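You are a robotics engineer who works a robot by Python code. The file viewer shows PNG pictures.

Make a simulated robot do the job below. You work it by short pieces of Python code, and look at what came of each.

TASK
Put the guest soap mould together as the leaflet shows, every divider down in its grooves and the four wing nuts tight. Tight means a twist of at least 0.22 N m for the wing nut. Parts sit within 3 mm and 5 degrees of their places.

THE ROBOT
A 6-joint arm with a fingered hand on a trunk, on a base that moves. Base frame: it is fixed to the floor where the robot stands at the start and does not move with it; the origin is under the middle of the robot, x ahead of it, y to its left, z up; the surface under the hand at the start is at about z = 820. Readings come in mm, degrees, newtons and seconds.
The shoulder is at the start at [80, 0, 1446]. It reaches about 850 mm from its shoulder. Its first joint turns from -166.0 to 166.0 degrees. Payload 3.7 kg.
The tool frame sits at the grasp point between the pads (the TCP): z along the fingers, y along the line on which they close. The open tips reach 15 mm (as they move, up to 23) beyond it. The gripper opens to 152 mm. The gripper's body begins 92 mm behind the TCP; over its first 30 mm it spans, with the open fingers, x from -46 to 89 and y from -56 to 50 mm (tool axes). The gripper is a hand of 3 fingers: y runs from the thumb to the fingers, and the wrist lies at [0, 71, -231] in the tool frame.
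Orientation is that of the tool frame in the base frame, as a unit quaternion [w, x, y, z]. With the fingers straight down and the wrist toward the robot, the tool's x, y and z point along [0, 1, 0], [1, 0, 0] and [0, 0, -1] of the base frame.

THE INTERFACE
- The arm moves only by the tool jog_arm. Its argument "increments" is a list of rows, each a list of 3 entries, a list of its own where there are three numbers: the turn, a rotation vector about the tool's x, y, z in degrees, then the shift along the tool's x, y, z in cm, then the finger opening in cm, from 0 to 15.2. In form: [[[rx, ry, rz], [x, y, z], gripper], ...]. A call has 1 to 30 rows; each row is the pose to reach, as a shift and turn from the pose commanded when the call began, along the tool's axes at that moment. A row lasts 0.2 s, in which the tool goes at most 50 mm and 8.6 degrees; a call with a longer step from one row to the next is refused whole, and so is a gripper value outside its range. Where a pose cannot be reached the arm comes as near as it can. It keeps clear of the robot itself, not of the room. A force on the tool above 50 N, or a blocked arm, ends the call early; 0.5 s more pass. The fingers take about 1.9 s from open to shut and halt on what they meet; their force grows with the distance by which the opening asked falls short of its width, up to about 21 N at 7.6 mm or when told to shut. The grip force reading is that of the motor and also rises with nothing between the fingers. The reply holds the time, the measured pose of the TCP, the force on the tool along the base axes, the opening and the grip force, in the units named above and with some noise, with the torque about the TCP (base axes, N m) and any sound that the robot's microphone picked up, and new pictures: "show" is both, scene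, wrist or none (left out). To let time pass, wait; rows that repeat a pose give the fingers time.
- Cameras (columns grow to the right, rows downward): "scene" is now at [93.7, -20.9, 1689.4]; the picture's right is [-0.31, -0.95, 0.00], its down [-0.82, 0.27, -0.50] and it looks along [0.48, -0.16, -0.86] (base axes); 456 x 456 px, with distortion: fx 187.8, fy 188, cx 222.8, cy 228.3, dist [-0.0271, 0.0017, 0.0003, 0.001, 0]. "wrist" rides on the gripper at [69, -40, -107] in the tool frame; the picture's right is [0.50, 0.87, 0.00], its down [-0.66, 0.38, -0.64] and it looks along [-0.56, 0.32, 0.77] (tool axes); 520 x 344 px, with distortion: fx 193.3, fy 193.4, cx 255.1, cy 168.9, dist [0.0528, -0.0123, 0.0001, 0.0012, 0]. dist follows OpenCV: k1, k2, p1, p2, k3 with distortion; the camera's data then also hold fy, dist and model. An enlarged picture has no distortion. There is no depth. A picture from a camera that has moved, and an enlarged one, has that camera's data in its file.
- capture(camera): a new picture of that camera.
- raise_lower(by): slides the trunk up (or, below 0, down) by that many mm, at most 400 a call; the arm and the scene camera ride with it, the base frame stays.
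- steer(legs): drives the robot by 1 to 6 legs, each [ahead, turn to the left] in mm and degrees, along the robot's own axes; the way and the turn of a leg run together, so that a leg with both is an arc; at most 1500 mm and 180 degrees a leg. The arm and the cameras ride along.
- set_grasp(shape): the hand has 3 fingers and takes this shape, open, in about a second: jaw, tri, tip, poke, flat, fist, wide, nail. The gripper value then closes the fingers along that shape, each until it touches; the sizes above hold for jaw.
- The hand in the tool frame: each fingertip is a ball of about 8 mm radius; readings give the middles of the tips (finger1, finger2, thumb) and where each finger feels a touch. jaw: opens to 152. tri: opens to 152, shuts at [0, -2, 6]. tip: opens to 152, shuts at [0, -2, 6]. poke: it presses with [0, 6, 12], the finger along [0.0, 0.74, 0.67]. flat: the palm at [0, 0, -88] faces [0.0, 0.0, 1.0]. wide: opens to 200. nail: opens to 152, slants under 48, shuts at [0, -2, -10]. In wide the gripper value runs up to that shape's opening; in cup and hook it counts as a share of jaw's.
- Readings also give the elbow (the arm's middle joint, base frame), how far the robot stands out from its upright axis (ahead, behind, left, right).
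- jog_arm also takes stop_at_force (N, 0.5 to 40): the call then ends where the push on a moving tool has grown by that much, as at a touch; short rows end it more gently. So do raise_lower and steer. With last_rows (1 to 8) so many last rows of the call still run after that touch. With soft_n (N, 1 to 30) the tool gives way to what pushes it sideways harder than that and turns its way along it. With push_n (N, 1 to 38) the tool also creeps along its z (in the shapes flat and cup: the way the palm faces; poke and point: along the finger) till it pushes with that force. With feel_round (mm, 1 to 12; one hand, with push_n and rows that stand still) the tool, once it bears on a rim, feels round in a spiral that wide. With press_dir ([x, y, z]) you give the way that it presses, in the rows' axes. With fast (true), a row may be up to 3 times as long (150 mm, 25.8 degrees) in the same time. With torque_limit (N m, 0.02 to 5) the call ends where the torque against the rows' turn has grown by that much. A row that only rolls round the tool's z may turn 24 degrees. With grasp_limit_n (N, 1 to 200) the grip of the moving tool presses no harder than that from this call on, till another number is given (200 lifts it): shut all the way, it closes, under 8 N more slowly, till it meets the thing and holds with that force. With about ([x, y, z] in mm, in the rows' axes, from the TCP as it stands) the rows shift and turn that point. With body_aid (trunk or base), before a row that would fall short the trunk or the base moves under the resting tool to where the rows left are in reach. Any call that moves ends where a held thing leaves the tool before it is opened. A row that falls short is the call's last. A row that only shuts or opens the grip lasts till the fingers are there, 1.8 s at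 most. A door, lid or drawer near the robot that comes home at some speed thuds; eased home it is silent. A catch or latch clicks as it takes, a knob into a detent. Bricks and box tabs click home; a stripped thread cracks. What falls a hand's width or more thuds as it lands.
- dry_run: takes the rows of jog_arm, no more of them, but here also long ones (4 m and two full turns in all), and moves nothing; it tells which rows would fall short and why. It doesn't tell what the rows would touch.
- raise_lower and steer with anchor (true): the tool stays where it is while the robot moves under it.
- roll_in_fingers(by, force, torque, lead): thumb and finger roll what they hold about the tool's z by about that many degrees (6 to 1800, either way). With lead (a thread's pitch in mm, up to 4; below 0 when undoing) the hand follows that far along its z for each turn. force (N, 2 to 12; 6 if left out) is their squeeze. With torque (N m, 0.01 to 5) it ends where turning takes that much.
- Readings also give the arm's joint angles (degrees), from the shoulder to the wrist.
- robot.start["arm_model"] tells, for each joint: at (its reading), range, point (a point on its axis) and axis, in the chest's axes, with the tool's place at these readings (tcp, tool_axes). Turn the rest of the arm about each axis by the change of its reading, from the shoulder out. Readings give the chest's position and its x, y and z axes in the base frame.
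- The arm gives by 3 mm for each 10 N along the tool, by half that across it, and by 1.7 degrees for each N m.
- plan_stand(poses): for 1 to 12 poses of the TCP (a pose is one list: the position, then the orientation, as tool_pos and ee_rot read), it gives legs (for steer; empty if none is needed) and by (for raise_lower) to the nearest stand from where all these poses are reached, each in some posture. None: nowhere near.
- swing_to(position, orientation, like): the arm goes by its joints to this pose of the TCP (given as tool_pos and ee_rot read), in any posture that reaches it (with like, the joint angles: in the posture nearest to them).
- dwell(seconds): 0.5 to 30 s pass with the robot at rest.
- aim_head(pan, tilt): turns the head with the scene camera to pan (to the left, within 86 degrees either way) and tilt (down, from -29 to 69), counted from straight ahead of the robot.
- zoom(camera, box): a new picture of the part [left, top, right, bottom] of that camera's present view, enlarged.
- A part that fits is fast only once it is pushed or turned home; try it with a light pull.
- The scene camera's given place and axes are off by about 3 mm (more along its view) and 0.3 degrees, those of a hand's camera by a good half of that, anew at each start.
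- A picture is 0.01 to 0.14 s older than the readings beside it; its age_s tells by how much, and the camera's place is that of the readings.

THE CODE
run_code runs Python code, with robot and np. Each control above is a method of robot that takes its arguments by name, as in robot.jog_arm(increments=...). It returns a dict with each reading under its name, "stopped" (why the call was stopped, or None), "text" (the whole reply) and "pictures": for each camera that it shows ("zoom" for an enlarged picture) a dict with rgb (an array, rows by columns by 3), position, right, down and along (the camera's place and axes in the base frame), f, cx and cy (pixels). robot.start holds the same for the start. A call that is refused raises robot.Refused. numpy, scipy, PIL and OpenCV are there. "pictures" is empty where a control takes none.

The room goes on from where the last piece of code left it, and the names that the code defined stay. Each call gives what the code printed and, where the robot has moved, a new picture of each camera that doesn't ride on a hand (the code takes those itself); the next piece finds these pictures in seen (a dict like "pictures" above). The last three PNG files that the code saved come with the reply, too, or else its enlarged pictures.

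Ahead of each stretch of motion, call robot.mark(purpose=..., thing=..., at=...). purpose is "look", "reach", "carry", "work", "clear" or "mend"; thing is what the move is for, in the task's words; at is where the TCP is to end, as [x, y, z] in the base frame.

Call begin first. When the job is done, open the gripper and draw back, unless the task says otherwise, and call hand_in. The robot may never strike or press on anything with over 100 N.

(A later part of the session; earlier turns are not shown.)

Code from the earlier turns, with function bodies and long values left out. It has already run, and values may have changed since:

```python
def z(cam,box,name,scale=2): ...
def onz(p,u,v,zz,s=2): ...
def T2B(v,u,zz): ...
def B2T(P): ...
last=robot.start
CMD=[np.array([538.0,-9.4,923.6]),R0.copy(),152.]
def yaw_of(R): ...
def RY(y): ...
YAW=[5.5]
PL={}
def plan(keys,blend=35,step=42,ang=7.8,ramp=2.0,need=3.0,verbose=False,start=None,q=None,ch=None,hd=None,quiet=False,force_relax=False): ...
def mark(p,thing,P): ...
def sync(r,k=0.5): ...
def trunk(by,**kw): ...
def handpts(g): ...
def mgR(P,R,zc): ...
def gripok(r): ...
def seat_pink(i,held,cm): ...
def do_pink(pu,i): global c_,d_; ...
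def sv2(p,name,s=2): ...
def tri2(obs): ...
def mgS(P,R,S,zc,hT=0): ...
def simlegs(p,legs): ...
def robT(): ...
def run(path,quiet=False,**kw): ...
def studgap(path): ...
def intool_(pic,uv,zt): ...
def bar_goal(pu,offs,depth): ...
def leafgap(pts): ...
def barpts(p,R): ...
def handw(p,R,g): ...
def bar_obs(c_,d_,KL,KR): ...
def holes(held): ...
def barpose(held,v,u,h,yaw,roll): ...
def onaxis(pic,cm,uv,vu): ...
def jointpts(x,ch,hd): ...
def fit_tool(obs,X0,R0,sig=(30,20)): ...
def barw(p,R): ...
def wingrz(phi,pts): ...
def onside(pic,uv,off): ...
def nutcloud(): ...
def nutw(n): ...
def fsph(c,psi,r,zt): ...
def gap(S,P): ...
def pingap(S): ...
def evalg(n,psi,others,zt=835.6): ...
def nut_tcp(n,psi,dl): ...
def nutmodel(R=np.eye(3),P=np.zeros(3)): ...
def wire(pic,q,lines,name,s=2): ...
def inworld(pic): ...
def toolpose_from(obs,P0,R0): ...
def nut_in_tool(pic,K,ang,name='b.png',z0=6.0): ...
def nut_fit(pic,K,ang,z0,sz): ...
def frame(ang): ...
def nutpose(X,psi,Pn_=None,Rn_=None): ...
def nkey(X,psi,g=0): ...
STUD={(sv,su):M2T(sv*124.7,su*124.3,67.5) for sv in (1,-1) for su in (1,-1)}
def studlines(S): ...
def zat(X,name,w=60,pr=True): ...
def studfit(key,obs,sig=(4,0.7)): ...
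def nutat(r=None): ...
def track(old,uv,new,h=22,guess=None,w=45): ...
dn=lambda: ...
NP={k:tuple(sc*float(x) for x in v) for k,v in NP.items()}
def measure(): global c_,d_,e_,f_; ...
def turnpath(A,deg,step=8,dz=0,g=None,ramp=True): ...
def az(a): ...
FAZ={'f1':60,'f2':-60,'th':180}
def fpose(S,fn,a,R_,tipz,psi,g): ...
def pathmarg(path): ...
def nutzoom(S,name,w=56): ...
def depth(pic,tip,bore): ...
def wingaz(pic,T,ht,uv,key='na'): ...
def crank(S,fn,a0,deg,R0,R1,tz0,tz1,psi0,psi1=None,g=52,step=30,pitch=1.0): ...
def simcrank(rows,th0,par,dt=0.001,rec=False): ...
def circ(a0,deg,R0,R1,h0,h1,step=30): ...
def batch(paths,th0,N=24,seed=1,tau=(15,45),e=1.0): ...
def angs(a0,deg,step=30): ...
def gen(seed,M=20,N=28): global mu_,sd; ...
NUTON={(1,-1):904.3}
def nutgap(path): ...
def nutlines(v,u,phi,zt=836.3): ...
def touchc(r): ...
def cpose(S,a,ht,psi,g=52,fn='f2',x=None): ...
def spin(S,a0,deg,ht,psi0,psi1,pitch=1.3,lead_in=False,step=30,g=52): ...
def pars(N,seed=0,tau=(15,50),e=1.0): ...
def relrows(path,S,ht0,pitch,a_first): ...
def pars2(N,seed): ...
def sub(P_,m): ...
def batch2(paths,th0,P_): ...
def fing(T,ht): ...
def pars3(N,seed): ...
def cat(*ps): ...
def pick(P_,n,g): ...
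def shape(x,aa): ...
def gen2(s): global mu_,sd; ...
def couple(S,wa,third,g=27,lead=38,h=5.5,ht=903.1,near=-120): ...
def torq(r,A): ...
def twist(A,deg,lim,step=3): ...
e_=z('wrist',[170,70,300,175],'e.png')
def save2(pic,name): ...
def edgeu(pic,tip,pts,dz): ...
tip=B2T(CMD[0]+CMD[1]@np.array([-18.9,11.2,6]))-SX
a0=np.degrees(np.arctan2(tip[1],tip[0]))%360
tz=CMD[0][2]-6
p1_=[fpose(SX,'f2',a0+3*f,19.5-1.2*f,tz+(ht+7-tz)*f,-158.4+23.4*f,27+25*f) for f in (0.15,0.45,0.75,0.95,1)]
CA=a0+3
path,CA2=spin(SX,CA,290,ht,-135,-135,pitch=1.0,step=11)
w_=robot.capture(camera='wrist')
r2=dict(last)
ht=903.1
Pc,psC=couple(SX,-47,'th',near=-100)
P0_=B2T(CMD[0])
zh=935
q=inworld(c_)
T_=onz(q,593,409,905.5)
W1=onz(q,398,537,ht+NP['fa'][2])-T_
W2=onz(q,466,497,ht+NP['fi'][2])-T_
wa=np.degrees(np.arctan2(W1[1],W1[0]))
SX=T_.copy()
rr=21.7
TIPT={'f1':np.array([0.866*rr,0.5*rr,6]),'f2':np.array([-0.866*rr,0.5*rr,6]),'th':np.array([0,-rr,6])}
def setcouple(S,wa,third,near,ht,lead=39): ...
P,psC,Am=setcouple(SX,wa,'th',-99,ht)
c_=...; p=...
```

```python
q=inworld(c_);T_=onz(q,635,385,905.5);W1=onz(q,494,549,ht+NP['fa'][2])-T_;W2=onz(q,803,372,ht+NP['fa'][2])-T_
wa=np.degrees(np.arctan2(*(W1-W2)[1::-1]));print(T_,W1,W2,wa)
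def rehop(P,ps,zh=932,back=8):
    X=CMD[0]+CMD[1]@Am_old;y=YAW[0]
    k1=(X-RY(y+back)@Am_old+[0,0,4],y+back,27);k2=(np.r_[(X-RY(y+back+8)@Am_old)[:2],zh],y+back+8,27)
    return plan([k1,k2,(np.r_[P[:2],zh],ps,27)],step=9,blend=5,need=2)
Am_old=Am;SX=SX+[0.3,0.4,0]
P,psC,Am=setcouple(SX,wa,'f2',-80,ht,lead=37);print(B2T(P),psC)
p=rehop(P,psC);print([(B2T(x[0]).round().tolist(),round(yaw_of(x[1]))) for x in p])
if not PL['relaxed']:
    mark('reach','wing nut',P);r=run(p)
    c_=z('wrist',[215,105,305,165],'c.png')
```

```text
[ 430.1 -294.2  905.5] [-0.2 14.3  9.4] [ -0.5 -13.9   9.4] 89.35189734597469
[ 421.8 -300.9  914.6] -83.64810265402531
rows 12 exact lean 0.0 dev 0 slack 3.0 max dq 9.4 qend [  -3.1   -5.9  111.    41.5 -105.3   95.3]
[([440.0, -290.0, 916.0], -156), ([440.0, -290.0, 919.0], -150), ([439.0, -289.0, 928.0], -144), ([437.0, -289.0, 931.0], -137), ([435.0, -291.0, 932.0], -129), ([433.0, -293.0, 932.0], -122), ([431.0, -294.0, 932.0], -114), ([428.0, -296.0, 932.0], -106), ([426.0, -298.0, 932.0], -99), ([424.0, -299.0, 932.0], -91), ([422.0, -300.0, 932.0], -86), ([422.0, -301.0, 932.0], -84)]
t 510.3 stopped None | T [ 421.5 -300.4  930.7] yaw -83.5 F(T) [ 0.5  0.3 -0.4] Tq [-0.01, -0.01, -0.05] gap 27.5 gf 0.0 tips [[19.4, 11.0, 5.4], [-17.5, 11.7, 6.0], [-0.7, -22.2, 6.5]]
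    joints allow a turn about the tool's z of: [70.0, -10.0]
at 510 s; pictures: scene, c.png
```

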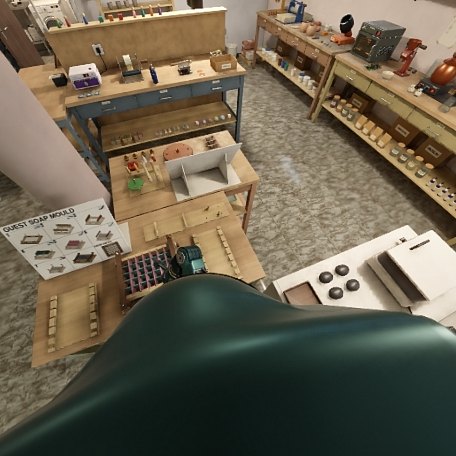

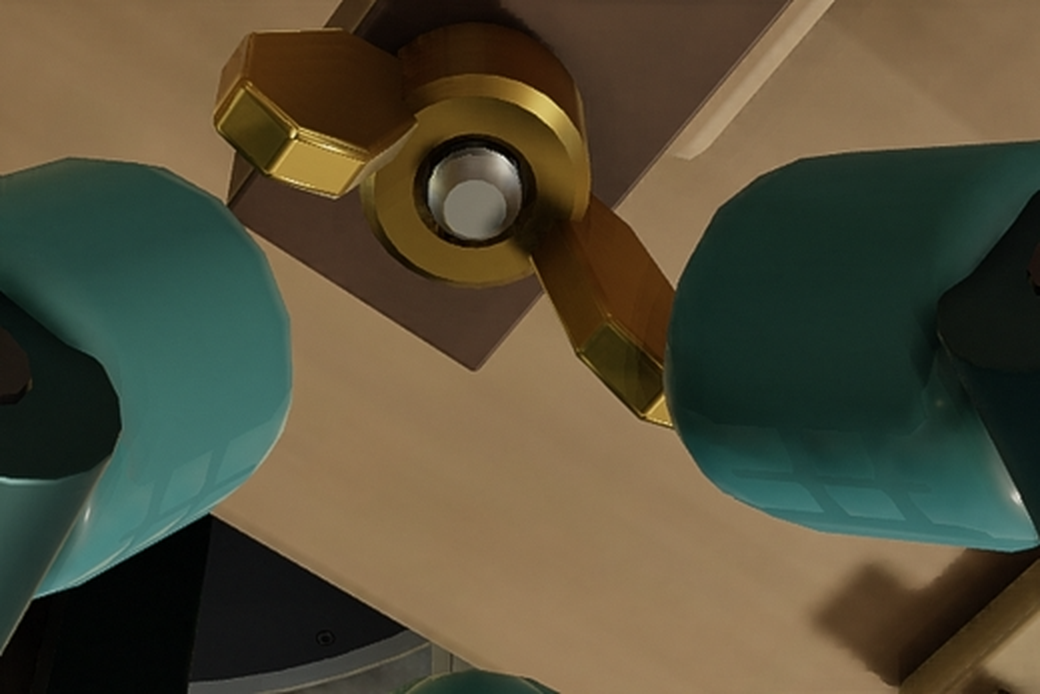

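```python
CMD[0][2]-=0.7
def wings2(pic,tip,w1,w2,ht,key='na'):
    q=inworld(pic);T=onz(q,*tip,905.5);W1=onz(q,*w1,ht+NP[key][2]);W2=onz(q,*w2,ht+NP[key][2]);a=np.degrees(np.arctan2(*(W1-W2)[1::-1]))
    print('stud',T,'wing az %.1f'%a,'span %.1f'%np.linalg.norm(W1-W2));return T,a
T_,wa=wings2(c_,(475,209),(281,155),(652,404),ht);depth(c_,(475,209),(475,189));wa0=wa
SX=T_.copy();P,psC,Am=setcouple(SX,wa,'f2',-80,ht,lead=37);print(B2T(P),psC)
if abs(psC+83)<6 and np.linalg.norm((P-CMD[0])[:2])<4:
    p=plan([(P+[0,0,13],psC,27),(P,psC,27)],step=5,blend=3,need=2)
    mark('reach','wing nut',P);r=run(p,stop_at_force=4)
    if not r['stopped']:
        mark('work','wing nut',turnpath(Am,40)[-1][0]);r=twist(Am,72,0.30)
    c_=z('wrist',[205,100,305,175],'c.png')
```

```text
stud [ 432.1 -294.1  905.5] wing az 89.6 span 28.1
stud at [432.11, -294.13, 905.5] stud tip above hub top 2.79 side miss 0.01
[ 423.4 -300.6  914.6] -83.39488272058031
rows 6 exact lean 0.0 dev 0 slack 7.9 max dq 0.9 qend [  -3.2   -6.   107.2   40.9 -102.6   92.6]
t 511.8 stopped None | T [ 424.2 -301.6  914.2] yaw -83.5 F(T) [-1.1  0.7  0.2] Tq [0.01, 0.03, -0.02] gap 27.5 gf 0.1 tips [[19.4, 11.0, 5.4], [-17.5, 11.7, 6.0], [-0.7, -22.2, 6.5]]
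    touch: [-, -, [7.7, -21.7, 3.9]] | joints allow a turn about the tool's z of: [70.0, -20.0]
t 519.7 stopped None | T [ 423.6 -288.5  914.7] yaw -154.5 F(T) [-0.8  0.8 -0.2] Tq [-0.02, -0.02, 0.34] gap 27.3 gf 0.1 tips [[19.4, 11.0, 5.4], [-17.5, 11.7, 6.0], [-0.7, -22.2, 6.5]]
    touch: [[12.4, 11.8, 6.1], -, [3.4, -22.5, 5.8]] | joints allow a turn about the tool's z of: [0.0, -90.0]
turned 72.0, torque about the stud 0.337
at 520 s; pictures: scene, c.png
```

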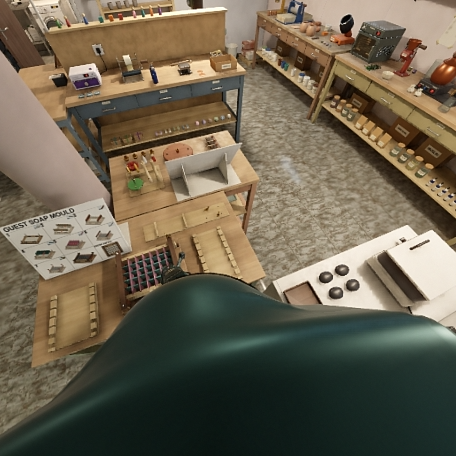

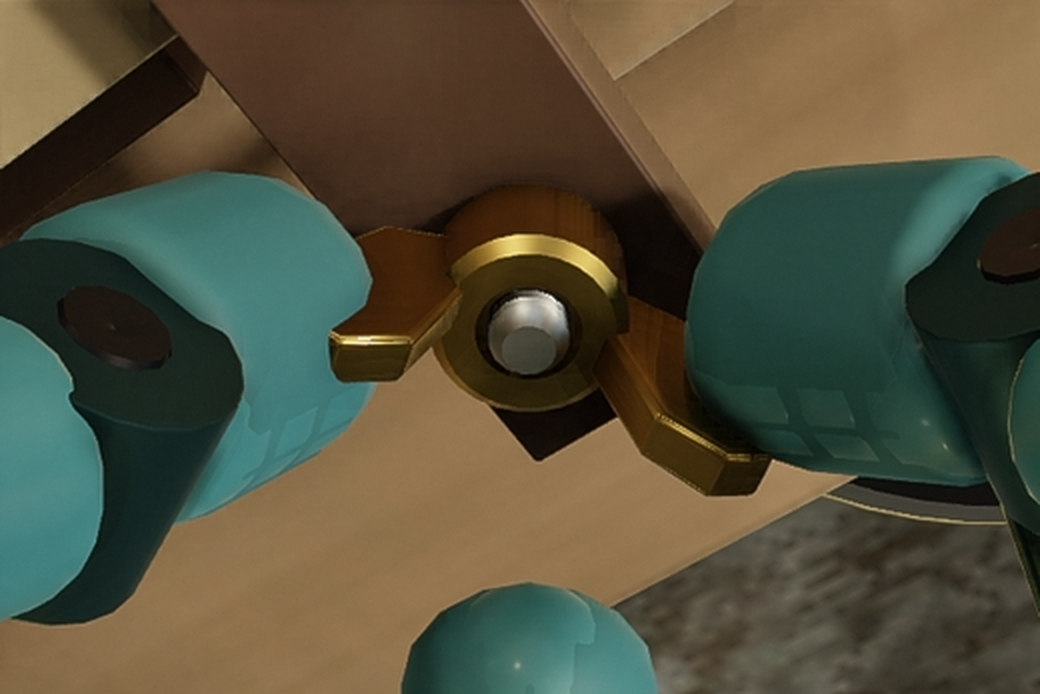

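```python
T_,wa=wings2(c_,(528,349),(340,361),(715,478),ht);print('last stroke',wa0-wa)
SF=STUD[(1,-1)]
for zc in (1473,1420,1390,1365,1345):
    print(zc)
    for fn,ps in (('th',-76),('th',-95),('f1',-136)):
        m=[mgR(B2T(fpose(SF,fn,a,19.5,911,ps,52)[0]),RY(ps),zc) for a in range(0,360,45)]
        print('   crank',fn,ps,'far' if 'far' in m else (min(x[0] for x in m),min(x[1] for x in m)))
    for third,pss in (('th',(-45,-51,-60,-90,-125)),('f1',(-111,-158)),('f2',(-81,-150))):
        print('   couple',third,[(ps,mgR(np.r_[SF[:2],914.6]+10.8*az(ps+FAZ[third]),RY(ps),zc)) for ps in pss])
```

```text
stud [ 431.1 -294.   905.5] wing az 34.4 span 27.7
last stroke 55.235725312529084
1473
   crank th -76 far
   crank th -95 far
   crank f1 -136 (31, 50)
   couple th [(-45, 'far'), (-51, 'far'), (-60, 'far'), (-90, (0, 18)), (-125, (30, 49))]
   couple f1 [(-111, (21, 40)), (-158, (13, 62))]
   couple f2 [(-81, 'far'), (-150, (21, 63))]
1420
   crank th -76 far
   crank th -95 (21, 42)
   crank f1 -136 (27, 65)
   couple th [(-45, 'far'), (-51, 'far'), (-60, (0, 18)), (-90, (27, 48)), (-125, (43, 63))]
   couple f1 [(-111, (35, 57)), (-158, (10, 75))]
   couple f2 [(-81, (20, 47)), (-150, (17, 75))]
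1390
   crank th -76 (1, 20)
   crank th -95 (16, 51)
   crank f1 -136 (25, 71)
   couple th [(-45, (3, 22)), (-51, (8, 30)), (-60, (10, 37)), (-90, (21, 56)), (-125, (37, 70))]
   couple f1 [(-111, (30, 64)), (-158, (8, 80))]
   couple f2 [(-81, (15, 55)), (-150, (15, 81))]
1365
   crank th -76 (6, 35)
   crank th -95 (12, 57)
   crank f1 -136 (23, 75)
   couple th [(-45, (1, 35)), (-51, (2, 40)), (-60, (5, 45)), (-90, (17, 61)), (-125, (33, 74))]
   couple f1 [(-111, (26, 69)), (-158, (7, 84))]
   couple f2 [(-81, (10, 60)), (-150, (14, 85))]
1345
   crank th -76 (3, 41)
   crank th -95 (10, 60)
   crank f1 -136 (22, 78)
   couple th [(-45, (-3, 42)), (-51, (-1, 45)), (-60, (1, 50)), (-90, (14, 64)), (-125, (30, 77))]
   couple f1 [(-111, (23, 72)), (-158, (7, 87))]
   couple f2 [(-81, (7, 63)), (-150, (13, 88))]
at 520 s; pictures: none, as the robot has not moved
```

```python
NUTON[(-1,-1)]=902.8;htF=904.3;psF=-90
Ph=fpose(SF,'th',256,19.5,htF+7+20,psF,52)[0]
X=CMD[0]+CMD[1]@Am;y=YAW[0]
keys=[(X-RY(y+12)@Am+[0,0,3],y+12,27),(np.r_[(X-RY(y+20)@Am)[:2],942],y+20,27),(Ph+[0,0,88],psF,52)]
p=plan(keys,step=22,blend=6,need=2);print([(B2T(x[0]).round().tolist(),round(yaw_of(x[1]))) for x in p[:7]],nutgap(p))
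if not PL['relaxed']:
    mark('clear','wing nut',p[3][0]);mark('reach','wing nut',Ph-[0,0,20]);r=run(p);r=trunk(-88)
    w_=robot.capture(camera='wrist');r2=dict(last);r2['pictures']=w_['pictures'];sync(r2,0.75)
    c_=nutzoom(SF,'c.png',w=50)
```

```text
rows 17 exact lean 0.0 dev 0 slack 3.3 max dq 10.0 qend [   2.1   39.5   63.1   41.  -102.7   94.4]
[([423.0, -288.0, 915.0], -153), ([423.0, -289.0, 917.0], -148), ([422.0, -290.0, 928.0], -140), ([430.0, -293.0, 945.0], -134), ([451.0, -298.0, 952.0], -130), ([471.0, -302.0, 958.0], -127), ([492.0, -306.0, 965.0], -123)] [-9, -9, -2, 14, 21, 27, 38, 54, 73, 93, 95, 87, 83, 83, 87, 91, 93]
t 523.5 stopped None | T [ 675.7 -345.2 1026.3] yaw -90.1 F(T) [-0.4 -0.5  0.8] Tq [0.02, 0.0, 0.02] gap 51.6 gf 0.0 tips [[30.1, 16.7, 6.0], [-28.3, 16.5, 6.1], [0.0, -33.8, 6.1]]
    joints allow a turn about the tool's z of: [80.0, -30.0]
t 525.1 stopped None | T [ 674.6 -345.4  937.9] yaw -90.1 F(T) [-0.3  0.2  0.3] Tq [-0.02, -0.0, 0.01] gap 51.6 gf 0.0 tips [[30.1, 16.7, 6.0], [-28.3, 16.5, 6.1], [0.0, -33.8, 6.1]]
chest 1472.2 -> 1384.1
sync [array([ 674.6, -345.4,  937.9]), array([ 675.2, -344.5,  937.8])] err [-0.3  1.4  0.5] [-0.22, 0.15, -0.09]
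at 525 s; pictures: scene, c.png
```

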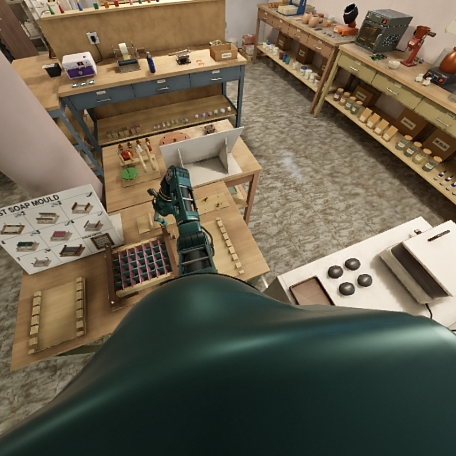

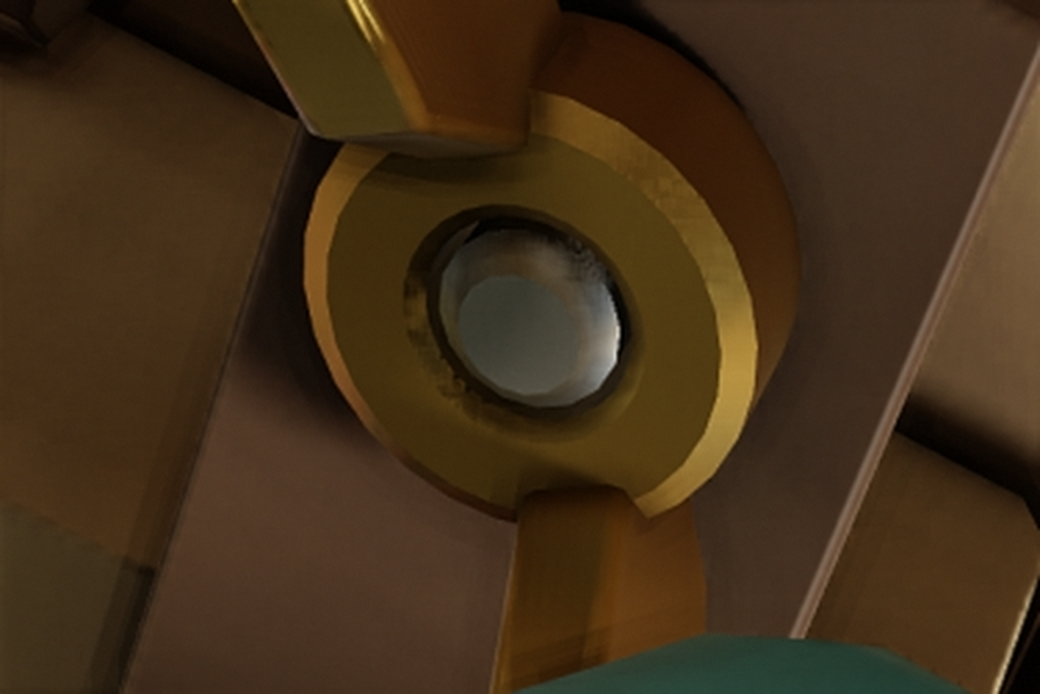

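```python
T_,ht=depth(c_,(517,335),(525.5,318));wa=wingaz(c_,T_,ht,(365,132),'ni')
d_=nutzoom(SF,'d.png',w=90)
```

```text
stud at [679.5, -292.77, 905.5] stud tip above hub top 1.46 side miss 0.07
wing az 36.7 r 8.9 (9.3)
at 525 s; pictures: d.png
```

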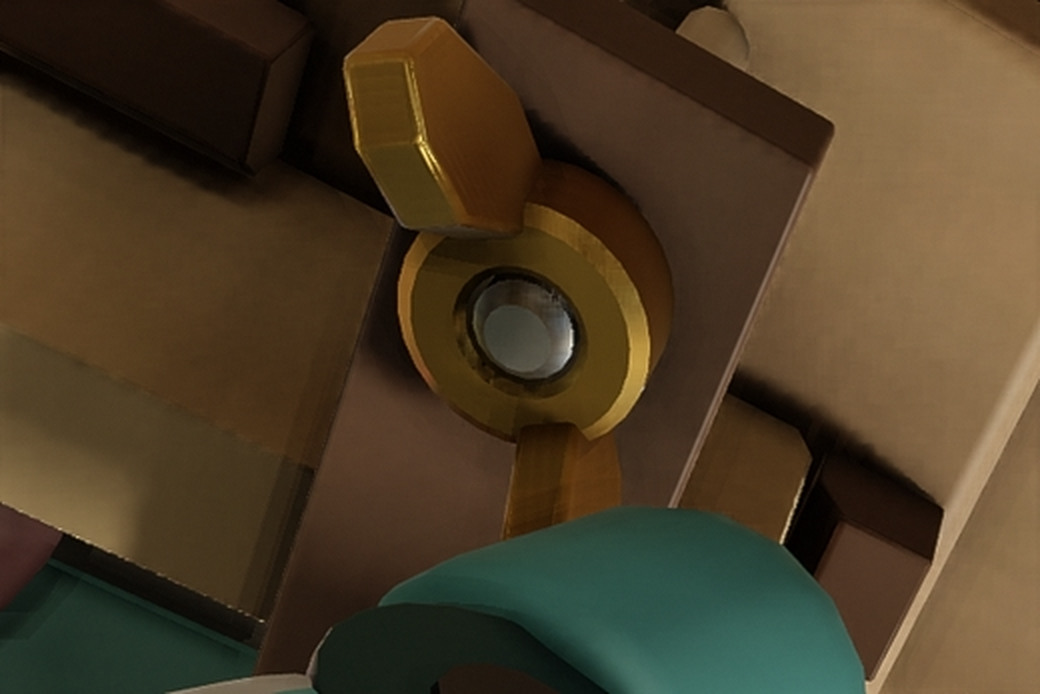

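```python
wa=wingaz(d_,T_,ht,(390,147));SX=T_.copy();psF=-90
CX=np.r_[[19.2,19.5,19.3,19.5,17.8,18.0],[7,8.4,8.4,7,6.5,6.5]]
def spin2(S,fn,a0,deg,ht,psi0,psi1,step=30,g=52):
    aa=angs(a0,deg,step)[1:]
    return [cpose(S,a,ht+(a-a0)/360,psi0+(psi1-psi0)*(i+1)/len(aa),g,fn) for i,a in enumerate(aa)],aa[-1]
a0=wa+48
Pa=cpose(SX,a0,ht,psF,52,'th')[0]
p=plan([(Pa+[0,0,17],psF,52),(Pa,psF,52)],step=12,blend=6,need=2)
path,CA=spin2(SX,'th',a0,a0+360-95,ht,psF,psF)
print([B2T(x[0]).round().tolist() for x in p],pathmarg(p+path),len(p+path))
mark('reach','wing nut',Pa);r=run(p)
if np.linalg.norm(r['wrist_force'])<3:
    mark('work','wing nut',path[-1][0]);r=run(path)
c_=nutzoom(SX,'c.png',w=80)
```

```text
wing az 35.5 r 13.7 (14.3)
rows 7 exact lean 0.2 dev 0 slack 9.9 max dq 1.7 qend [ -2.1  40.1  57.9  40.3 -96.6  94.6]
[[675.0, -343.0, 937.0], [677.0, -335.0, 937.0], [679.0, -324.0, 936.0], [681.0, -314.0, 935.0], [682.0, -308.0, 928.0], [682.0, -308.0, 920.0], [682.0, -308.0, 917.0]] (np.float64(11.9), np.float64(4.4)) 21
t 526.7 stopped None | T [ 681.2 -306.6  918. ] yaw -89.7 F(T) [-0.5  0.1 -0.4] Tq [0.0, -0.04, -0.03] gap 51.6 gf 0.0 tips [[30.1, 16.7, 6.0], [-28.3, 16.5, 6.1], [0.0, -33.8, 6.1]]
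    joints allow a turn about the tool's z of: [70.0, -40.0]
t 529.8 stopped None | T [ 677.1 -306.2  915.6] yaw -90.0 F(T) [ 0.2 -0.9 -0.5] Tq [0.02, 0.0, 0.01] gap 51.7 gf 0.0 tips [[30.1, 16.7, 6.0], [-28.3, 16.5, 6.1], [0.0, -33.8, 6.1]]
    joints allow a turn about the tool's z of: [70.0, -40.0]
at 530 s; pictures: scene, c.png
```

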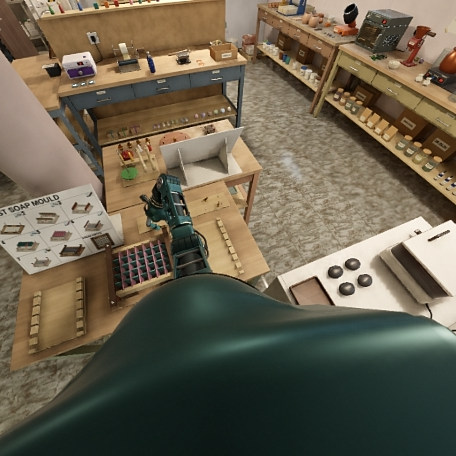

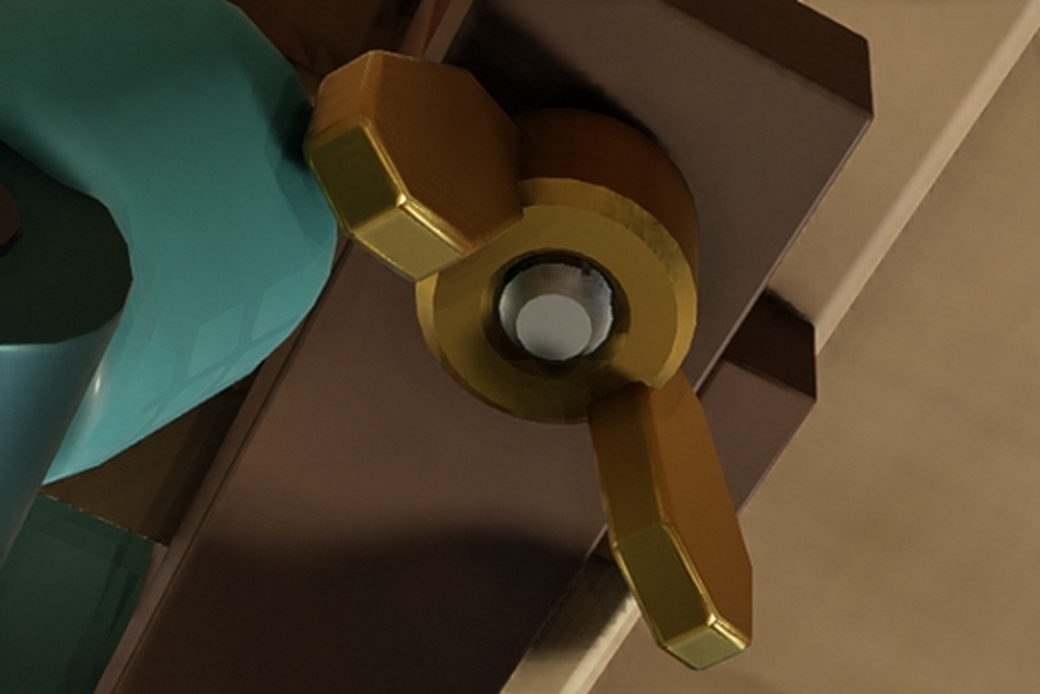

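```python
depth(c_,(554,327),(556,311.5));wings2(c_,(554,327),(376,218),(690,634),903.6)
d_=nutzoom(SX,'d.png',w=34)
```

```text
stud at [680.5, -293.75, 905.5] stud tip above hub top 1.59 side miss 0.01
stud [ 680.5 -293.8  905.5] wing az 60.2 span 28.5
at 530 s; pictures: d.png
```

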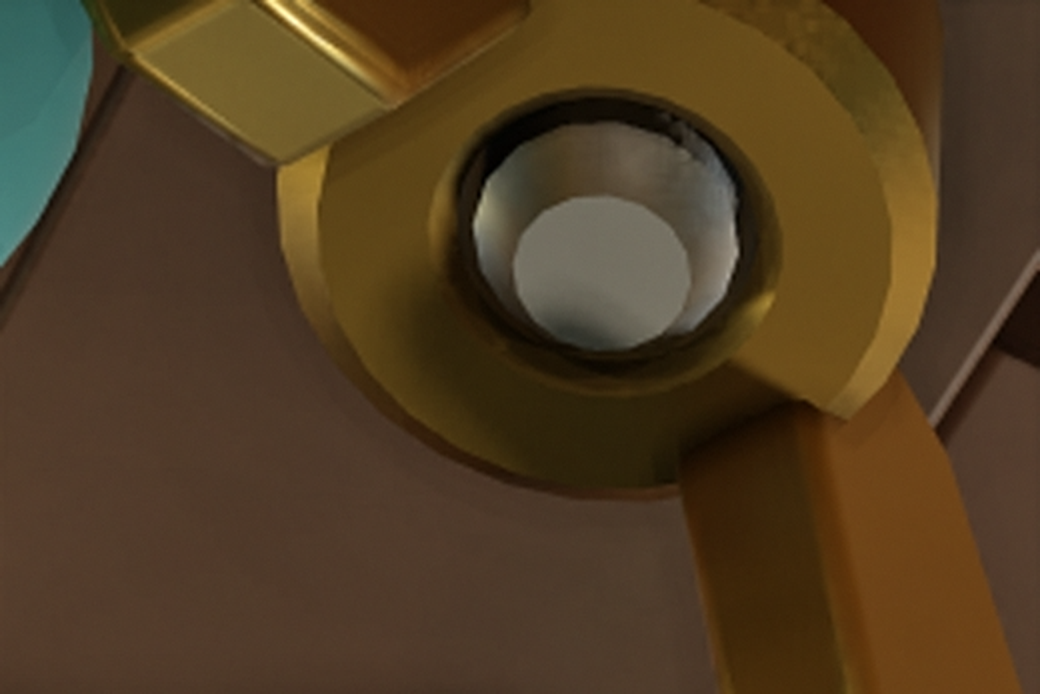

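```python
T_,ht=depth(d_,(602,273),(606.5,241));ht=904.0
SX=(SX+np.array([680.5,-293.75,905.5]))/2
CX=np.r_[[19.8,20,18.5,16.8,17.0,18.3],[7,8.4,8.2,6.3,6.3,6.5]]
path,CA2=spin2(SX,'th',CA,352,ht,psF,psF);print(pathmarg(path))
mark('work','wing nut',path[-1][0]);r=run(path);CA=CA2
c_=nutzoom(SX,'c.png',w=80);d_=nutzoom(SX,'d.png',w=34)
```

```text
stud at [680.49, -293.76, 905.5] stud tip above hub top 1.40 side miss 0.02
(np.float64(13.5), np.float64(4.1))
t 533.1 stopped None | T [ 675.5 -306.   915.3] yaw -89.8 F(T) [-0.4  1.2  0.4] Tq [0.03, -0.01, 0.0] gap 54.0 gf 0.0 tips [[30.1, 16.7, 6.0], [-28.3, 16.5, 6.1], [-0.5, -39.6, 7.2]]
    touch: [-, -, [1.0, -33.7, 6.9]] | joints allow a turn about the tool's z of: [70.0, -50.0]
at 533 s; pictures: scene, c.png, d.png
```

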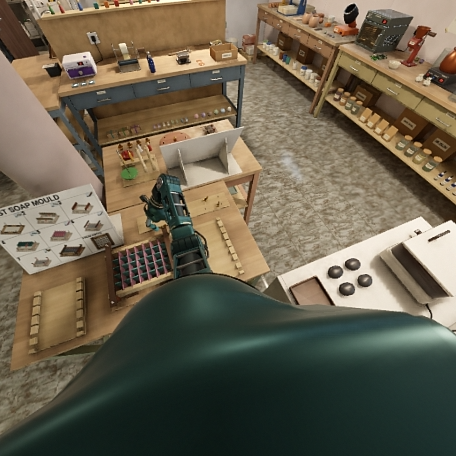

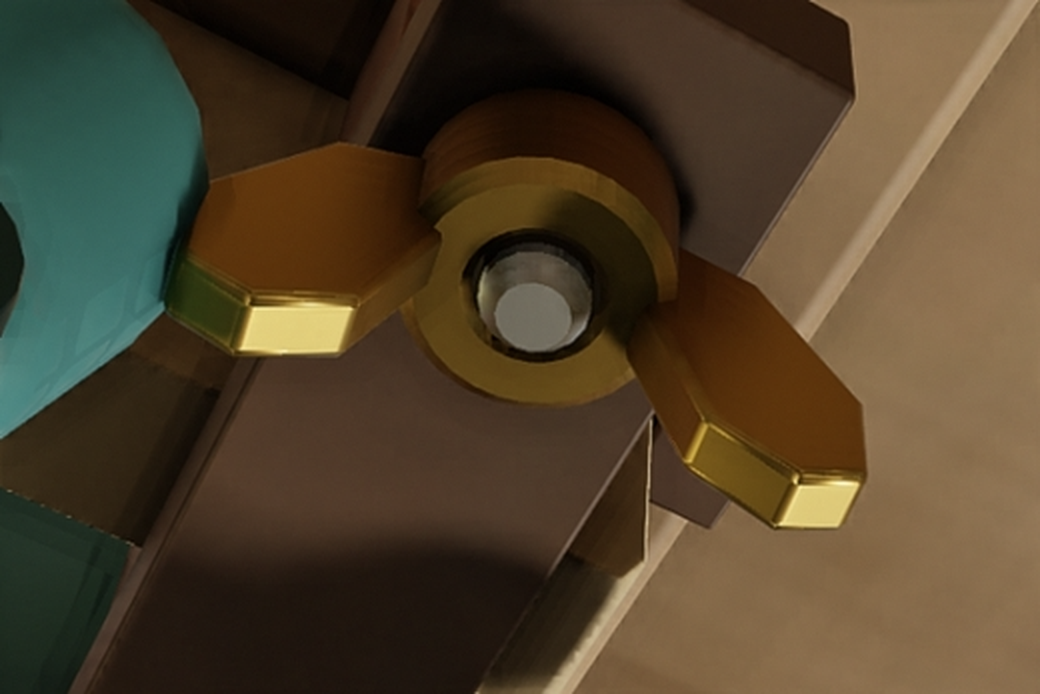

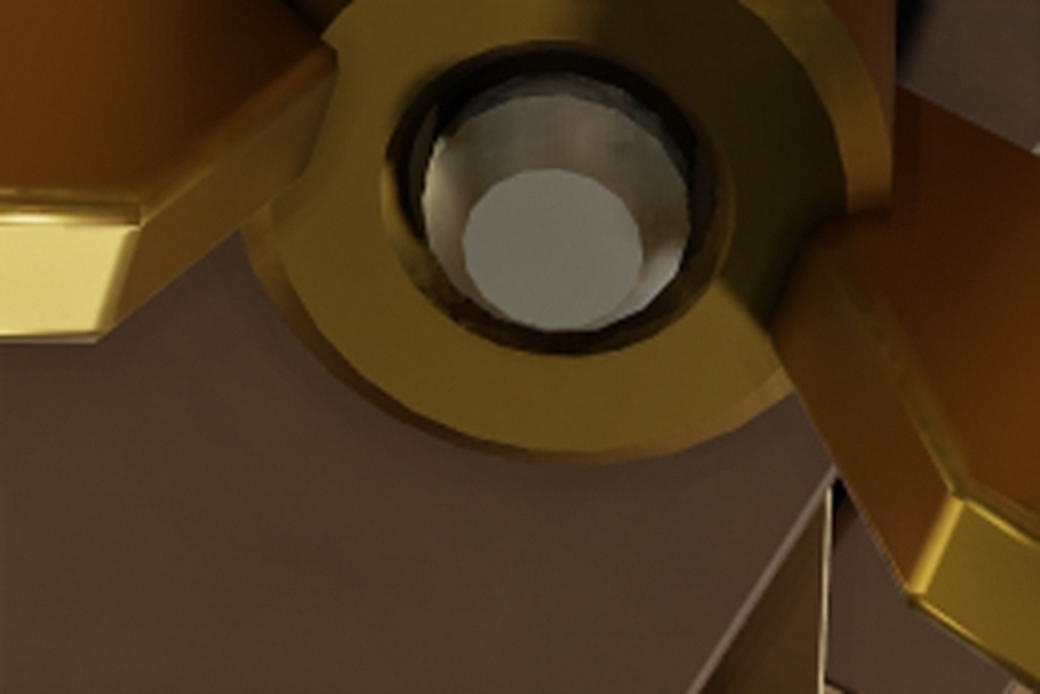

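```python
T_,ht=depth(d_,(553,250),(558,197.5));ht=903.15;T_,wa=wings2(c_,(533,317),(241,327),(786,503),ht)
SX=T_.copy()
CX=np.r_[[17.7,18.0,17.8,17.0,17.0,17.3],[6.7,8.0,8.0,6.3,6.3,6.3]]
tz=CMD[0][2]-6
p=[fpose(SX,'th',wa+a,R_,tz,psF,52) for a,R_ in ((14,22),(32,22),(42,19.5),(42,18))]
path,CA2=spin2(SX,'th',wa+42,135,ht,psF,psF,step=12);print(pathmarg(p+path))
mark('mend','wing nut',p[-1][0]);r=run(p)
mark('work','wing nut',path[-1][0]);r=run(path,stop_at_force=7.5)
c_=nutzoom(SX,'c.png',w=80)
```

```text
stud at [680.83, -292.87, 905.5] stud tip above hub top 2.33 side miss 0.03
stud [ 680.9 -292.9  905.5] wing az 99.0 span 28.2
(np.float64(15.5), np.float64(2.4))
t 534.2 stopped None | T [ 667.1 -314.8  916.6] yaw -89.8 F(T) [-0.1  0.2 -0.5] Tq [0.04, -0.01, -0.02] gap 50.4 gf 0.0 tips [[30.1, 16.7, 6.0], [-28.3, 16.5, 6.1], [0.3, -34.3, 5.2]]
    joints allow a turn about the tool's z of: [70.0, -60.0]
t 535.9 stopped stopped in row 6: the force on the tool changed by as much as was asked; the commanded pose now lies on the row's line, as far along as the tool got | T [ 675.7 -308.5  915.2] yaw -89.5 F(T) [-1.6  0.8  0.1] Tq [0.0, 0.0, 0.04] gap 52.0 gf 0.0 tips [[30.1, 16.7, 6.0], [-28.3, 16.5, 6.1], [0.0, -36.2, 7.3]]
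    touch: [-, -, [7.2, -35.2, 5.5]] | joints allow a turn about the tool's z of: [70.0, -50.0] | stopped in row 6: the force on the tool changed by as much as was asked; the commanded pose now lies on the row's line, as far along as the tool got
at 536 s; pictures: scene, c.png
```

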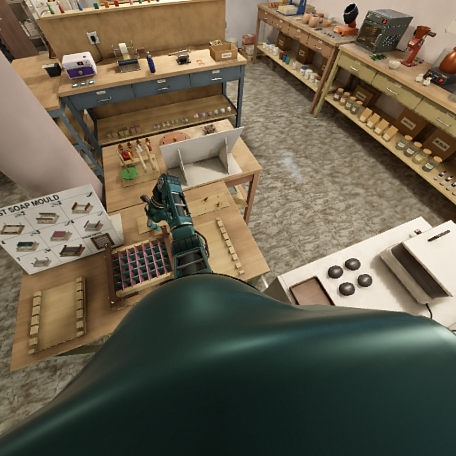

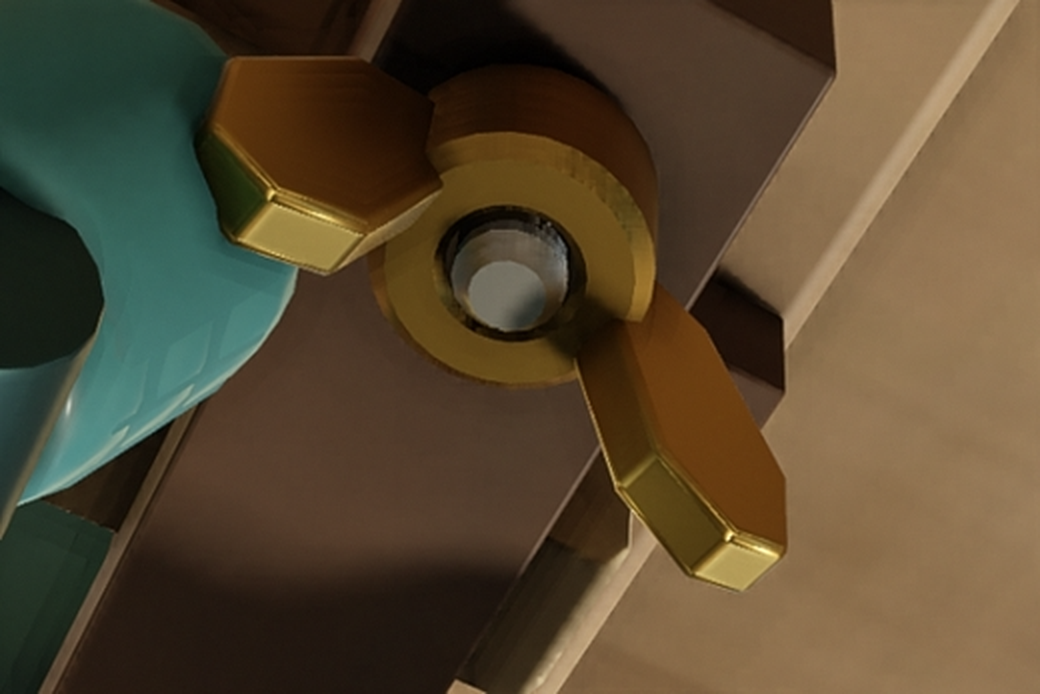

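```python
w_=robot.capture(camera='wrist');r2=dict(last);r2['pictures']=w_['pictures'];CMD[1]=RY(psF);sync(r2,0.6);CMD[1]=RY(psF);YAW[0]=psF
ht=903.1;T_,wa=wings2(c_,(505,297),(253,217),(711,556),ht);wa0=wa;SX=T_.copy()
P,psC,Am=setcouple(SX,wa,'f2',-90,ht,lead=37);print(B2T(P),psC,B2T(CMD[0]))
P0_=CMD[0].copy();back=T2B(*(2*az(wa+90)))
p=[(P0_+(P-P0_)*f+back*np.sin(np.pi*f),RY(psF+(psC-psF)*f),52+(27-52)*f) for f in (0.12,0.35,0.6,0.8,0.93,1)]
print(pathmarg(p));PL['slack']=0
mark('reach','wing nut',P);r=run(p)
if np.linalg.norm(r['wrist_force'])<4:
    mark('work','wing nut',turnpath(Am,55)[-1][0]);r=twist(Am,psC+158,0.30,step=3.5)
c_=z('wrist',[205,100,305,175],'c.png')
```

```text
sync [array([ 675.7, -308.5,  915.2]), array([ 675.3, -308.9,  915.9])] err [-0.2 -0.2  0.3] [-0.05, -0.09, 0.48]
stud [ 681.4 -291.1  905.5] wing az 77.8 span 28.3
[ 671.6 -295.7  914.6] -95.1960651103791 [ 675.6 -308.6  915.4]
(np.float64(18.0), np.float64(1.6))
t 537.8 stopped None | T [ 670.7 -295.2  916.4] yaw -94.9 F(T) [-0.4 -0.1  0. ] Tq [0.04, 0.01, -0.03] gap 26.1 gf 0.1 tips [[19.6, 10.5, 6.3], [-17.2, 11.2, 5.9], [-0.2, -22.0, 5.5]]
    joints allow a turn about the tool's z of: [70.0, -60.0]
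t 542.6 stopped None | T [ 672.5 -285.7  916. ] yaw -157.8 F(T) [ 0.6 -2.9  0.9] Tq [-0.08, -0.03, 0.18] gap 25.5 gf 0.0 tips [[19.6, 10.5, 6.3], [-18.6, 11.0, 5.9], [0.5, -21.1, 5.6]]
    touch: [[13.4, 11.6, 6.1], -, [3.5, -22.0, 3.7]] | joints allow a turn about the tool's z of: [0.0, -120.0]
turned 62.8, torque about the stud 0.201
at 543 s; pictures: scene, c.png
```

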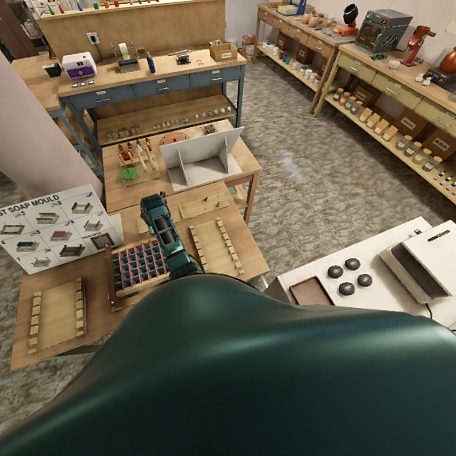

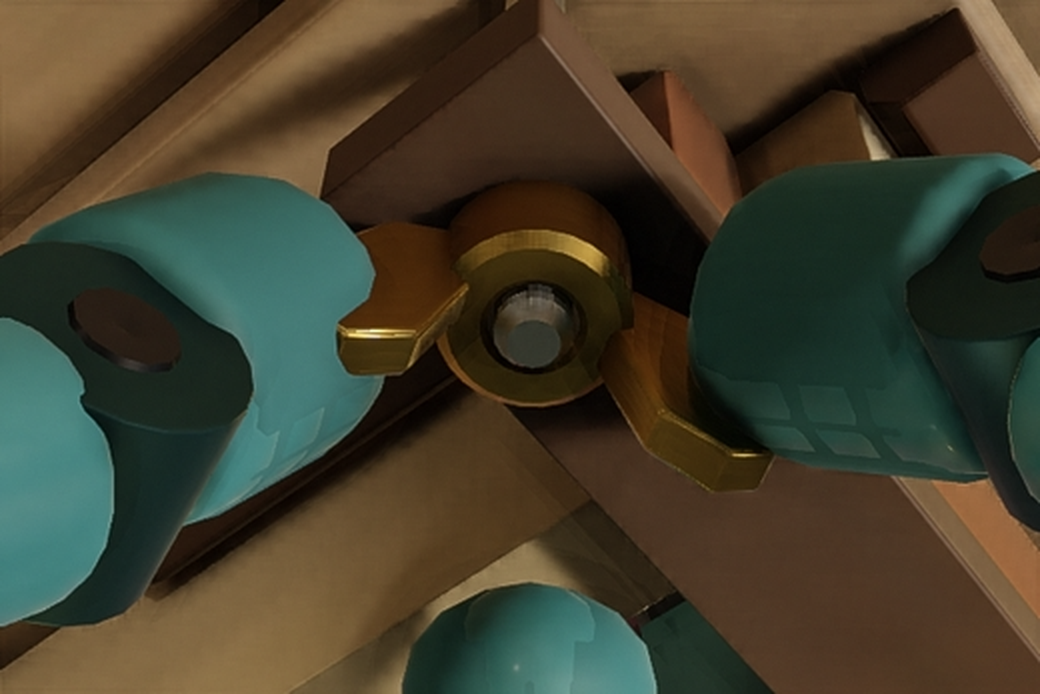

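```python
T_,wa=wings2(c_,(536,343),(349,356),(717,474),ht);print('stroke',wa0-wa);wa0=wa
Am_old=Am;SX=SX+[-0.3,-0.8,0]
P,psC,Am=setcouple(SX,wa,'f1',-80,ht,lead=37);print(B2T(P),psC)
p=rehop(P,psC,back=12)
if not PL['relaxed']:
    mark('reach','wing nut',P);r=run(p)
    c_=z('wrist',[205,100,305,175],'c.png')
```

```text
stud [ 680.4 -291.7  905.5] wing az 31.3 span 27.2
stroke 46.504130131288235
[ 691.2 -295.9  914.6] -81.7001952416673
rows 12 exact lean 0.0 dev 0 slack 6.3 max dq 7.9 qend [ -3.6  45.4  50.7  40.3 -99.5  88.1]
t 545.4 stopped None | T [ 690.9 -295.6  932. ] yaw -81.5 F(T) [ 0.3 -0.1  0.5] Tq [0.03, 0.03, 0.01] gap 25.6 gf 0.1 tips [[18.1, 9.5, 5.7], [-18.6, 11.0, 5.9], [0.1, -22.0, 5.3]]
    joints allow a turn about the tool's z of: [80.0, -30.0]
at 545 s; pictures: scene, c.png
```

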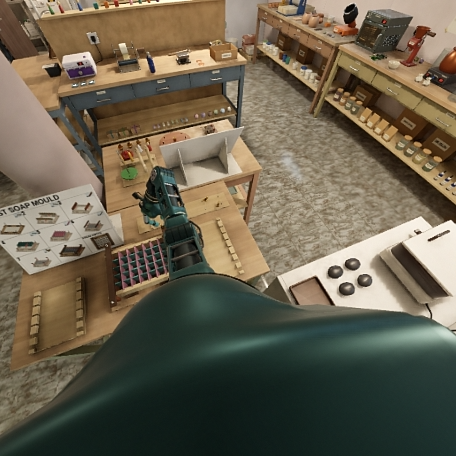

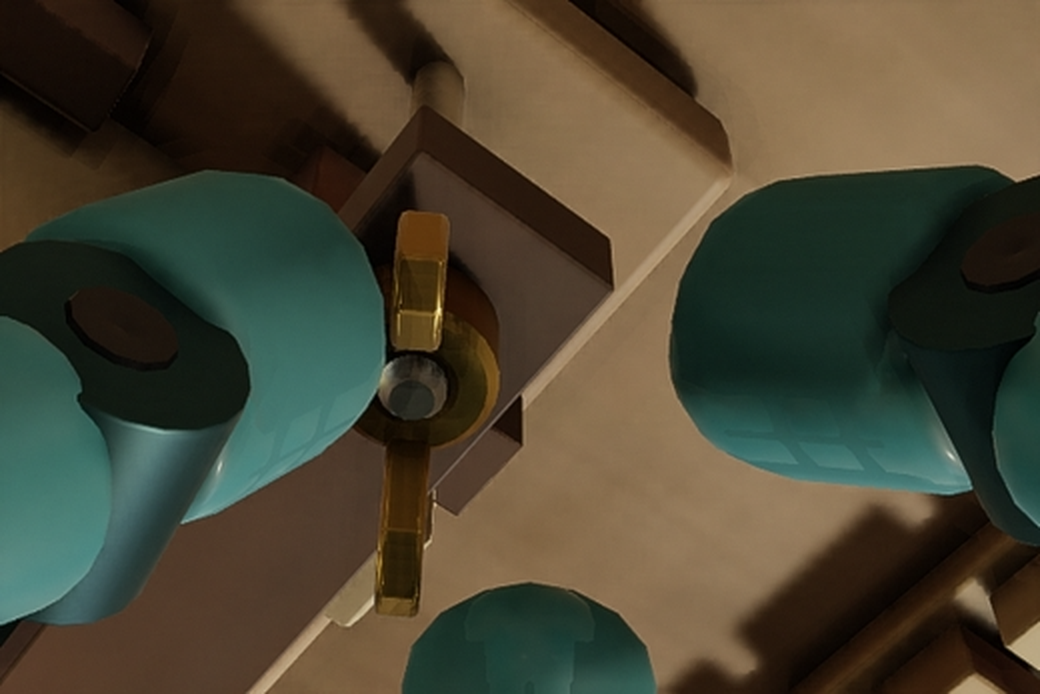

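```python
T_,wa=wings2(c_,(411,398),(417,311),(398,598),ht);wa0=wa
SX=T_.copy();P,psC,Am=setcouple(SX,wa,'f1',-80,ht,lead=37);print(B2T(P),psC)
if abs(psC+82)<6 and np.linalg.norm((P-CMD[0])[:2])<4:
    p=plan([(P+[0,0,13],psC,27),(P,psC,27)],step=5,blend=3,need=2)
    mark('reach','wing nut',P);r=run(p,stop_at_force=4)
    if not r['stopped']:
        mark('work','wing nut',turnpath(Am,52)[-1][0]);r=twist(Am,56,0.31,step=3.5)
    c_=z('wrist',[205,115,305,190],'c.png')
```

```text
stud [ 681.1 -291.8  905.5] wing az 32.9 span 28.5
[ 691.3 -295.5  914.6] -80.11866548188209
rows 6 exact lean 0.0 dev 0 slack 13.4 max dq 1.5 qend [ -3.6  46.3  45.1  39.7 -97.   83.9]
t 546.8 stopped None | T [ 690.2 -293.8  916.8] yaw -79.8 F(T) [ 0.2 -0.1 -0.2] Tq [0.02, -0.01, 0.0] gap 25.6 gf 0.0 tips [[18.1, 9.5, 5.7], [-18.6, 11.0, 5.9], [0.1, -22.0, 5.3]]
    joints allow a turn about the tool's z of: [80.0, -20.0]
t 552.3 stopped None | T [ 682.1 -302.3  914.4] yaw -135.3 F(T) [-1.1  0.2 -1.4] Tq [-0.02, 0.06, 0.28] gap 27.2 gf 0.0 tips [[18.1, 9.5, 5.7], [-18.6, 11.0, 5.9], [0.1, -22.0, 5.3]]
    touch: [-, [-22.5, 7.5, 4.8], [3.5, -19.1, 5.9]] | joints allow a turn about the tool's z of: [30.0, -80.0]
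turned 56.0, torque about the stud 0.269
at 552 s; pictures: scene, c.png
```

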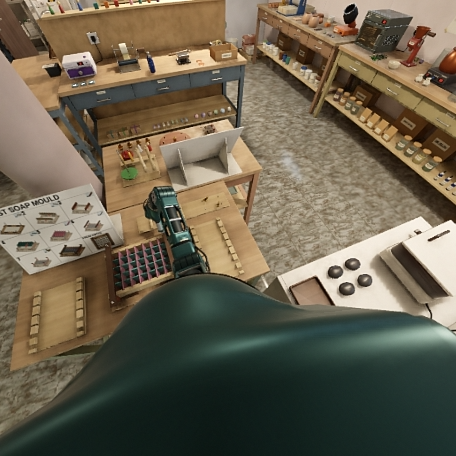

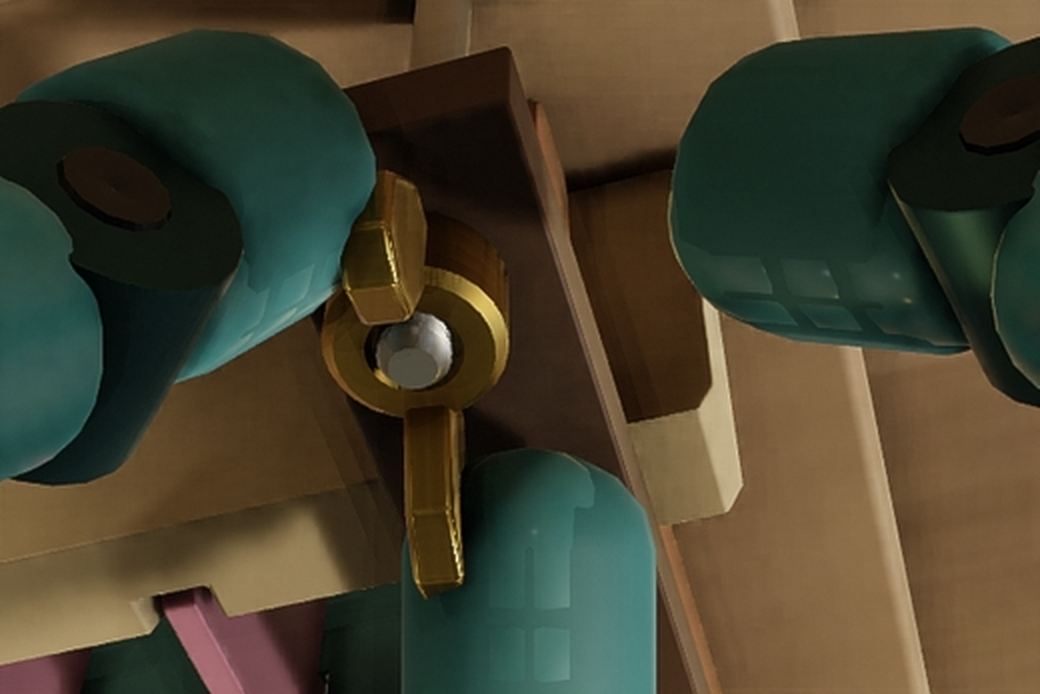

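```python
T_,wa=wings2(c_,(410,368),(369,288),(438,584),ht);print('stroke',wa0-wa);wa0=wa
mark('work','wing nut',turnpath(Am,17)[-1][0]);r=twist(Am,17,0.12,step=3.5)
c_=z('wrist',[205,115,305,190],'c.png')
```

```text
stud [ 682.  -292.7  905.5] wing az -8.0 span 28.3
stroke 40.91486493258905
t 553.8 stopped None | T [ 679.1 -301.4  914.6] yaw -152.6 F(T) [0.2 1.8 0.3] Tq [0.03, 0.02, 0.35] gap 27.8 gf 0.2 tips [[18.1, 9.5, 5.7], [-18.6, 11.0, 5.9], [0.1, -22.0, 5.3]]
    touch: [-, [-21.5, 6.9, 5.3], [3.5, -17.7, 6.5]] | joints allow a turn about the tool's z of: [10.0, -100.0]
turned 17.0, torque about the stud 0.351
at 554 s; pictures: scene, c.png
```

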